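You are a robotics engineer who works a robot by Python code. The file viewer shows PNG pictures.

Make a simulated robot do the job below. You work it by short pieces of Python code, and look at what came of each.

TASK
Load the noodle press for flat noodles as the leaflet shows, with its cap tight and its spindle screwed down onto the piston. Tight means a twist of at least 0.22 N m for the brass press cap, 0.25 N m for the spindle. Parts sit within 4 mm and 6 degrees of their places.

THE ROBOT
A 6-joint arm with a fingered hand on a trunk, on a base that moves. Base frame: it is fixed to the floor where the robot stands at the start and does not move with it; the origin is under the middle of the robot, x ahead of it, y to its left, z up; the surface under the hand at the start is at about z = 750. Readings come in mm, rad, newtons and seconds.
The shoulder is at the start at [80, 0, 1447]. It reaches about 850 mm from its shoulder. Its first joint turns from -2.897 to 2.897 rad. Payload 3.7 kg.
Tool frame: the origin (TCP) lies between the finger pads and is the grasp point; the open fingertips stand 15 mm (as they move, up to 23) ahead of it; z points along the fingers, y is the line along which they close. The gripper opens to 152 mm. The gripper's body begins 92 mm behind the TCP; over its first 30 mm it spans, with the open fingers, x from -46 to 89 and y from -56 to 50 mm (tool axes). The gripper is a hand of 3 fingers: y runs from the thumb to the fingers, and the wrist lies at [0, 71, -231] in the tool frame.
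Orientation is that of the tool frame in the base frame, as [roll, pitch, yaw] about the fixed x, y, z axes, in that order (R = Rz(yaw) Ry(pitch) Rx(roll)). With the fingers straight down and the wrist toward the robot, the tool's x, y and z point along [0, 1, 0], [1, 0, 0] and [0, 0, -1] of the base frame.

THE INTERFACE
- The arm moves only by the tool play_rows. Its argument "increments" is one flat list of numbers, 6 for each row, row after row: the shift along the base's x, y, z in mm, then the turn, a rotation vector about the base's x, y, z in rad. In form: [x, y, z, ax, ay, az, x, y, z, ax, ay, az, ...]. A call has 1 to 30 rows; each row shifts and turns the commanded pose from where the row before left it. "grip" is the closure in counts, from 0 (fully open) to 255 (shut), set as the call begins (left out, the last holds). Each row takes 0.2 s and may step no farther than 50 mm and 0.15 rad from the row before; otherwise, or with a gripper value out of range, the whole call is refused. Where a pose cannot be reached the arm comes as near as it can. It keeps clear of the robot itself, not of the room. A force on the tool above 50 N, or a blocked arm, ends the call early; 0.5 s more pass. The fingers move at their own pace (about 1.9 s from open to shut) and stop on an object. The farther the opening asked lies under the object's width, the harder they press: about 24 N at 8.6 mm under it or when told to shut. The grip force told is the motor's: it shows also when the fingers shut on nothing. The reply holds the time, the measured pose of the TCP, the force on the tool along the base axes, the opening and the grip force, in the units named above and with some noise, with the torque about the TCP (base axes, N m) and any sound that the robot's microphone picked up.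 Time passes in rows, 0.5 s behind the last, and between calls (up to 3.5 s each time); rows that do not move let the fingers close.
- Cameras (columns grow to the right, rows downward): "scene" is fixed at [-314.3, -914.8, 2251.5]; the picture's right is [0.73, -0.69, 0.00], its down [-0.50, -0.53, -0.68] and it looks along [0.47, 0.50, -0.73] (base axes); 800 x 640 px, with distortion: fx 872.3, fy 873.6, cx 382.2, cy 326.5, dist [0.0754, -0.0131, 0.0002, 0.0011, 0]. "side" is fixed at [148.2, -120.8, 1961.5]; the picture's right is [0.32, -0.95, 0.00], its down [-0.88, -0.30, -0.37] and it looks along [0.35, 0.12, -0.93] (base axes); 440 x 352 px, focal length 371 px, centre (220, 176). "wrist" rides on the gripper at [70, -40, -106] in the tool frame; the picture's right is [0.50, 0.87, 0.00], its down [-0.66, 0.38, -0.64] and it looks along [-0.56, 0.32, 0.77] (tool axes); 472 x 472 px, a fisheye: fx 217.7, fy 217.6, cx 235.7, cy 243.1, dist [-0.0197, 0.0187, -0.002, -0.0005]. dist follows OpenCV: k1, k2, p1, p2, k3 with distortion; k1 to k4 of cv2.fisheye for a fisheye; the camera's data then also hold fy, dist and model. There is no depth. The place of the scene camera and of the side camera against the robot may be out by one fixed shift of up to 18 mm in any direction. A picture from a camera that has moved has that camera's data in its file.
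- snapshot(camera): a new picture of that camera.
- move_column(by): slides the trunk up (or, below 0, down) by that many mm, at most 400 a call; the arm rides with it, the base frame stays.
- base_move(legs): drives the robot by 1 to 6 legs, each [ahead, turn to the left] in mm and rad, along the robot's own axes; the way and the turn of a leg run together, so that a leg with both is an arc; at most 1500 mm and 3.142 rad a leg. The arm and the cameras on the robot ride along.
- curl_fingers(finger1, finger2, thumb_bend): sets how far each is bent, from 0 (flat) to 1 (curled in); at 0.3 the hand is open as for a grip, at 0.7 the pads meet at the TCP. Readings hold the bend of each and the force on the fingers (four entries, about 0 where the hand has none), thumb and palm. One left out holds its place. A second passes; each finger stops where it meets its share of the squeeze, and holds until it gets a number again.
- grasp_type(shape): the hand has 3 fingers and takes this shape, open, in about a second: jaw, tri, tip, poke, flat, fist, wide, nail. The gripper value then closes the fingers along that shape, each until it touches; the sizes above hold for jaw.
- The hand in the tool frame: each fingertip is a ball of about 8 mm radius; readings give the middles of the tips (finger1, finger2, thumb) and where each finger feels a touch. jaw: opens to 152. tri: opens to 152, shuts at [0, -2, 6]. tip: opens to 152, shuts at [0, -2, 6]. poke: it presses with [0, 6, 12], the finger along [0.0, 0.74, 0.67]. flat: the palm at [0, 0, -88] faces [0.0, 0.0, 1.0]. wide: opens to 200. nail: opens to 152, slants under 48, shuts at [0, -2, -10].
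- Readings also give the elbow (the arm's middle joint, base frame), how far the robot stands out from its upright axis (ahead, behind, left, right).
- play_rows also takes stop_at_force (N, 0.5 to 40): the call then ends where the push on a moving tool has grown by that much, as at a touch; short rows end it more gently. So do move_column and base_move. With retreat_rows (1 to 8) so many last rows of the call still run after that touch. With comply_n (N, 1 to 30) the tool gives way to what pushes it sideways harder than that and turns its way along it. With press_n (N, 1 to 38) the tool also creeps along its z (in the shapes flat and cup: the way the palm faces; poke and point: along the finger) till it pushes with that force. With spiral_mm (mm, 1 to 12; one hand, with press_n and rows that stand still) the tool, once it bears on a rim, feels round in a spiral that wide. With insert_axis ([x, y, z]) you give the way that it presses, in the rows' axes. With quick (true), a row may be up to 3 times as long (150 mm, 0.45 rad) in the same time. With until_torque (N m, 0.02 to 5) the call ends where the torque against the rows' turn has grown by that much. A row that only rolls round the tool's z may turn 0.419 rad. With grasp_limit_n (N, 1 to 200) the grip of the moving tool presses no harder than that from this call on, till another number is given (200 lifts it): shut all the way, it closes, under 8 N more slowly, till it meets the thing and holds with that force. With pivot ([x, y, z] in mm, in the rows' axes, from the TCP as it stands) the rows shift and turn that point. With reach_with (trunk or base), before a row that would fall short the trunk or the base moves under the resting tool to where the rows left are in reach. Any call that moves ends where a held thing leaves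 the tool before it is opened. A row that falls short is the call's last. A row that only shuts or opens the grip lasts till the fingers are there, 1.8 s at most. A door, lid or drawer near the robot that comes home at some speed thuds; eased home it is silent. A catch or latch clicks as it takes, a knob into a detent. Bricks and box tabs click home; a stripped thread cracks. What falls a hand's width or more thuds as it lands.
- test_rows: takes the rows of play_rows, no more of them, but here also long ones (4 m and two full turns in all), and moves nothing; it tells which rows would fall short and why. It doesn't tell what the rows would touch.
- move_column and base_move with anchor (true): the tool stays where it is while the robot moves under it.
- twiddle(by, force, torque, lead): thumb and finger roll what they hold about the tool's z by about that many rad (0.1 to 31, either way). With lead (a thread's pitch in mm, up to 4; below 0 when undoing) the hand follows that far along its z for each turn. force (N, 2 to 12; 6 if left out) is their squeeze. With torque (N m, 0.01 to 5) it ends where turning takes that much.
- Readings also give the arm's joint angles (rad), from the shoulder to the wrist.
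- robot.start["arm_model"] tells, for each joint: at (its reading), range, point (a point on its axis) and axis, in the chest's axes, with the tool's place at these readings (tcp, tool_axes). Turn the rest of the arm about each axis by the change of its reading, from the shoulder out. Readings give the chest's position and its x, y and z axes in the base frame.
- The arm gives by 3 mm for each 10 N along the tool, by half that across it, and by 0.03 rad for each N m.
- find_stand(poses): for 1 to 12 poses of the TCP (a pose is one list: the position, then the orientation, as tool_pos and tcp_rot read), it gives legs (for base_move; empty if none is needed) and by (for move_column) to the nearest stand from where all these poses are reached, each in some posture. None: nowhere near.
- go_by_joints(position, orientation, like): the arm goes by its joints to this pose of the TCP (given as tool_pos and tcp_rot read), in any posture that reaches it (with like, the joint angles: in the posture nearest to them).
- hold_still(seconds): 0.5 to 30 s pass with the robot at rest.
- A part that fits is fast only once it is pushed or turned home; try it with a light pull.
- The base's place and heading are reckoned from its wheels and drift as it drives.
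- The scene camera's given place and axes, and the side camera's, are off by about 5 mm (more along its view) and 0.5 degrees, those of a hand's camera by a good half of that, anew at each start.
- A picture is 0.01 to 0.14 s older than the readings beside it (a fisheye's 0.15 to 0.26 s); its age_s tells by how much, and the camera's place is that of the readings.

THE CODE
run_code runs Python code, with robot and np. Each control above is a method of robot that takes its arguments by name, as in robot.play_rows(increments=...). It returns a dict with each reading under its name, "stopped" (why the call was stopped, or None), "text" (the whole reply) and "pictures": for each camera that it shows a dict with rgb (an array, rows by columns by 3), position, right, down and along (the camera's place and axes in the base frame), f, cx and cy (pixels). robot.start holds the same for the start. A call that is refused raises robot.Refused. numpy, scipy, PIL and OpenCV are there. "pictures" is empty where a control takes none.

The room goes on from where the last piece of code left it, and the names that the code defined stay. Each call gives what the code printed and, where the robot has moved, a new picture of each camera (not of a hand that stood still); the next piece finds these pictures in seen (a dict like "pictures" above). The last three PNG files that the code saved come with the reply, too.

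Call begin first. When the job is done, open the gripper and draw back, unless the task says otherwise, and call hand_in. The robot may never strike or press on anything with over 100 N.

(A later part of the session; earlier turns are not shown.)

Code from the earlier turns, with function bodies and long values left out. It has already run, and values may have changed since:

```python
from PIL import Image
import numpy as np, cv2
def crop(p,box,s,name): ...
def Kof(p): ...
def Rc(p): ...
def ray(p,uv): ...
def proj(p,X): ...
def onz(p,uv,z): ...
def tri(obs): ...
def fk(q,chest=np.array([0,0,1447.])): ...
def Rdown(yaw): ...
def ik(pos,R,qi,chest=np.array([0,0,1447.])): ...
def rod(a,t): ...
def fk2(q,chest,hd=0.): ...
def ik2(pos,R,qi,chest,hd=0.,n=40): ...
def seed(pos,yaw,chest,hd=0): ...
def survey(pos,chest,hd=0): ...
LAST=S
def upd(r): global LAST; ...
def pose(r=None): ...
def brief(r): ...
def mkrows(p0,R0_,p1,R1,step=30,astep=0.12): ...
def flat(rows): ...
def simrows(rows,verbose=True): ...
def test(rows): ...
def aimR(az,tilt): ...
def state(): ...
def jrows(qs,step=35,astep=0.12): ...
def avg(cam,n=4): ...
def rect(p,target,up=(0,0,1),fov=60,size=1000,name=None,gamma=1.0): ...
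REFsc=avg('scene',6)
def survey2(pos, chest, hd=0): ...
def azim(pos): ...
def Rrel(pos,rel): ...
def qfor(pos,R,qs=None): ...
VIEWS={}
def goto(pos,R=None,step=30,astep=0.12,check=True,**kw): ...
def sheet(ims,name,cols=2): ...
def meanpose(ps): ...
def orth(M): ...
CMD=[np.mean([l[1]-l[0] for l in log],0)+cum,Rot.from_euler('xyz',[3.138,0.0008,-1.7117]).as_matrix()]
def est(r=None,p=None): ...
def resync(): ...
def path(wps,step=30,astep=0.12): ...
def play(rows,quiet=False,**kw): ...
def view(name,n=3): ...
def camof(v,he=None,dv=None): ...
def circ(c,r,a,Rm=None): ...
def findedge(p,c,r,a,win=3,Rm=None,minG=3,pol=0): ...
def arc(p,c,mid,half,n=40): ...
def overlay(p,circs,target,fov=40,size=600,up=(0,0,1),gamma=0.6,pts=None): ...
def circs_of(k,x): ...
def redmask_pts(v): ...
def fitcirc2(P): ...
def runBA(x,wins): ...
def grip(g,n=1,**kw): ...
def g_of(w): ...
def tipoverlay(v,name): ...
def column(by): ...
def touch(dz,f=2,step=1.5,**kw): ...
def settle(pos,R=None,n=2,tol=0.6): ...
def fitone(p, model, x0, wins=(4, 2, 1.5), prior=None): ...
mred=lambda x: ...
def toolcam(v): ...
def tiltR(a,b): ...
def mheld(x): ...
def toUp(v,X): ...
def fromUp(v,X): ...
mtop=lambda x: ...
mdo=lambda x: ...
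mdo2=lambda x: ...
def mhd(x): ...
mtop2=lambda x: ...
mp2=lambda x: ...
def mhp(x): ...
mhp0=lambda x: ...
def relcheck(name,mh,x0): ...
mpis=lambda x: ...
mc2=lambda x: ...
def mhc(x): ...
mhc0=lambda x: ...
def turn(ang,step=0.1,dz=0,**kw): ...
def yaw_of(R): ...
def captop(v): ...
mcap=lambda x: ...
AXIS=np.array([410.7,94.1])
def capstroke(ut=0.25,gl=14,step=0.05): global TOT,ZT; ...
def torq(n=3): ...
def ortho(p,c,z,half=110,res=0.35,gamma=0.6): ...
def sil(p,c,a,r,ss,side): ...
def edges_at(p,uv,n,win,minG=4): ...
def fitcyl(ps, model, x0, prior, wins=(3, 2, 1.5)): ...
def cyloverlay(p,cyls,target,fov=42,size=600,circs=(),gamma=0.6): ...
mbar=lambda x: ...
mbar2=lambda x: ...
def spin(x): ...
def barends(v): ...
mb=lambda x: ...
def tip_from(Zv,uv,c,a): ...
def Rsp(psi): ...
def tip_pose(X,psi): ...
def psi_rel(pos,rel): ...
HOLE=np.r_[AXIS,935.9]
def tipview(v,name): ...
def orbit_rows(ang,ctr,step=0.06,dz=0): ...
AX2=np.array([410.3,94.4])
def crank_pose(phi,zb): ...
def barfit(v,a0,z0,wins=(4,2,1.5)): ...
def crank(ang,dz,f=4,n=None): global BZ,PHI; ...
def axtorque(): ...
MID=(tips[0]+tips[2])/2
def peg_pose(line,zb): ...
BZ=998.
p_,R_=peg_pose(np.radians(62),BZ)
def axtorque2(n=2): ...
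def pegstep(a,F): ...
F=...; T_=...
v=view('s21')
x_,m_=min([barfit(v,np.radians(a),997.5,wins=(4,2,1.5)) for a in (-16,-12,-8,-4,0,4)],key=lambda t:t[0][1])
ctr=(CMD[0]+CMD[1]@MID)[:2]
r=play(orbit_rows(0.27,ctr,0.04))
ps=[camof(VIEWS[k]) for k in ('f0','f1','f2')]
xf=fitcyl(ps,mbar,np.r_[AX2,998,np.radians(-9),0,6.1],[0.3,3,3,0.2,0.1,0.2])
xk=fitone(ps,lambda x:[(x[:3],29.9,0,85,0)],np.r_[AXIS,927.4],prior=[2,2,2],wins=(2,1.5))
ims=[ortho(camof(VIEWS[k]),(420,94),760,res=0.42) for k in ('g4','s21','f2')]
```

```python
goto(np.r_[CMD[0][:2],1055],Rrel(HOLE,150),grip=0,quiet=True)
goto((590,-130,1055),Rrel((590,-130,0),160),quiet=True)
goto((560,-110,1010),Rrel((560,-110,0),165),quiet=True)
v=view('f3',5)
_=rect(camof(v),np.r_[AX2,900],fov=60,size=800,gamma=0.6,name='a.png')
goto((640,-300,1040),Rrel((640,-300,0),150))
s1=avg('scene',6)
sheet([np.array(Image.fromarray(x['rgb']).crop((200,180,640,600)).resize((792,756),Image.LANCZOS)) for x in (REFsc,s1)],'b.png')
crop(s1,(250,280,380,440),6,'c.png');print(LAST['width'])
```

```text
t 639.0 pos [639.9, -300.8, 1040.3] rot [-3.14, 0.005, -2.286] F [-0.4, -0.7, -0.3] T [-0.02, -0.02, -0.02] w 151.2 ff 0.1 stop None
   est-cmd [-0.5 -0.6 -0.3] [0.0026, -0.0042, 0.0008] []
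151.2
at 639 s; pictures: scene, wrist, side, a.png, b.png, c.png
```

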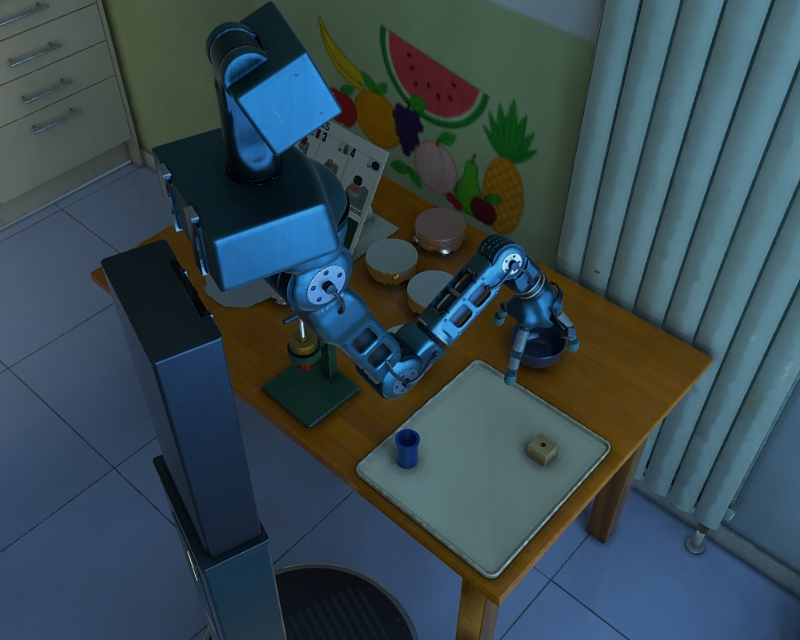

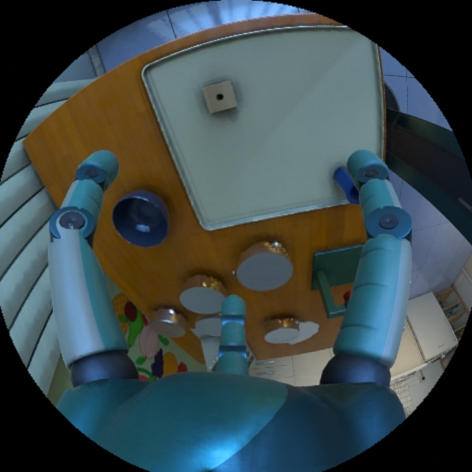

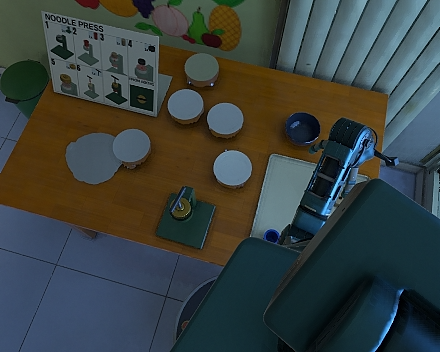

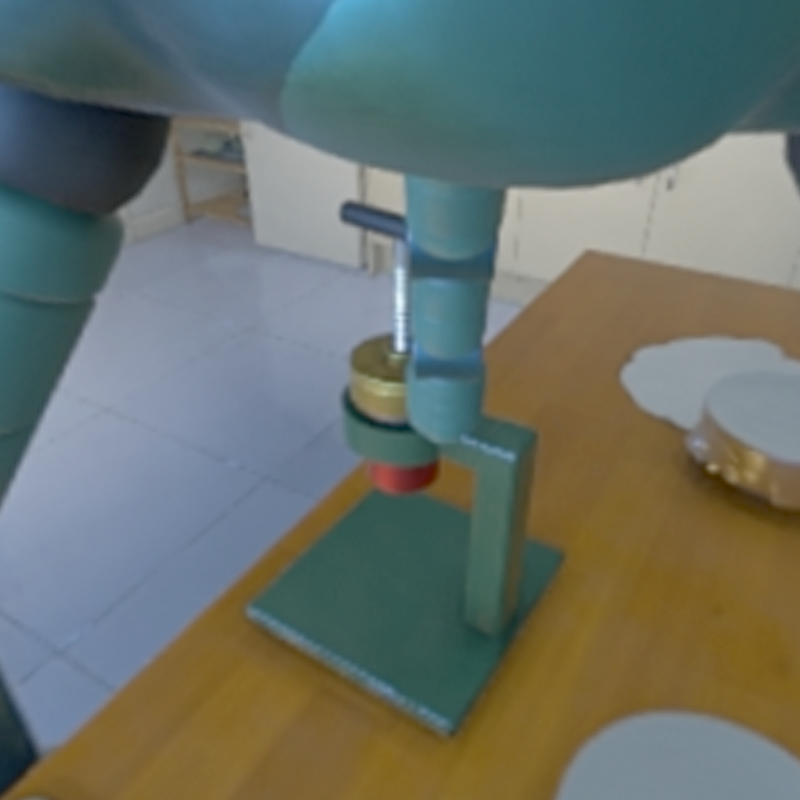

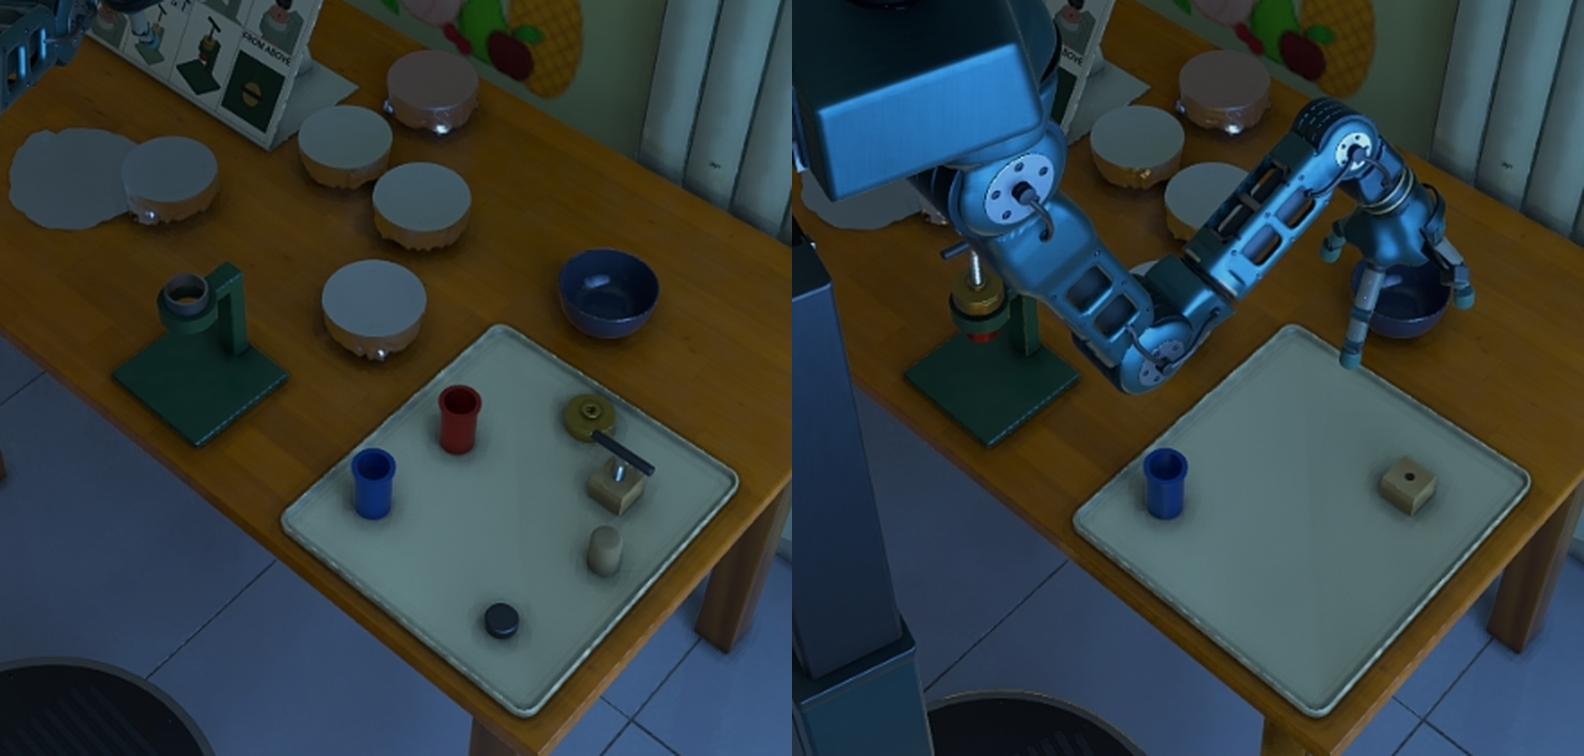

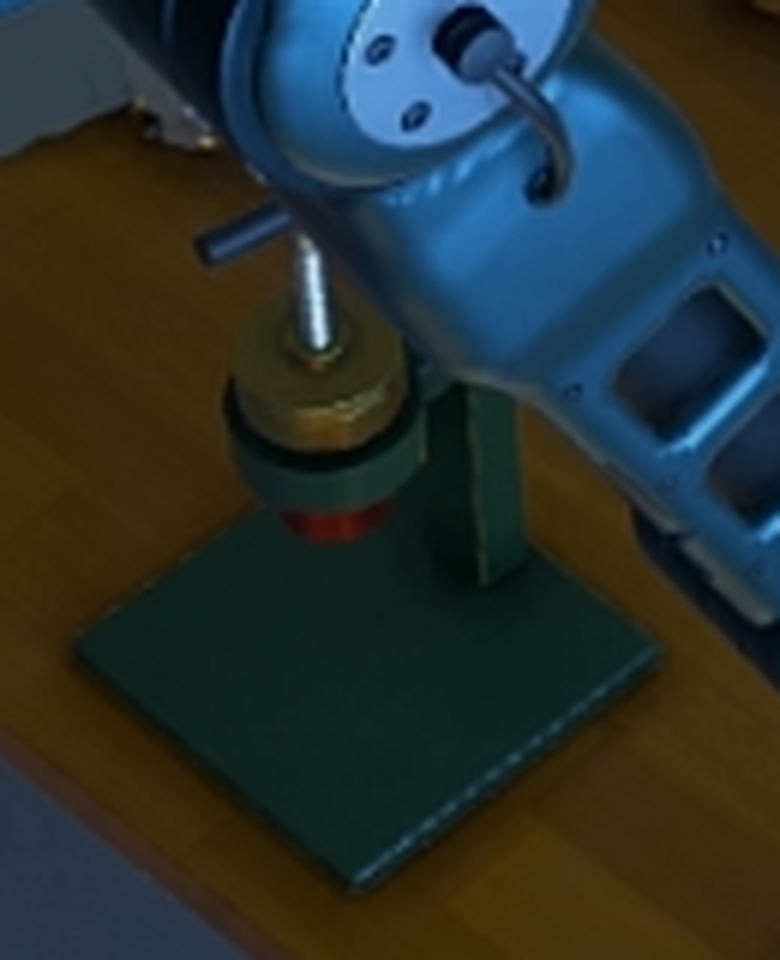

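Request:
hand_in()

```text
Handed in.
```

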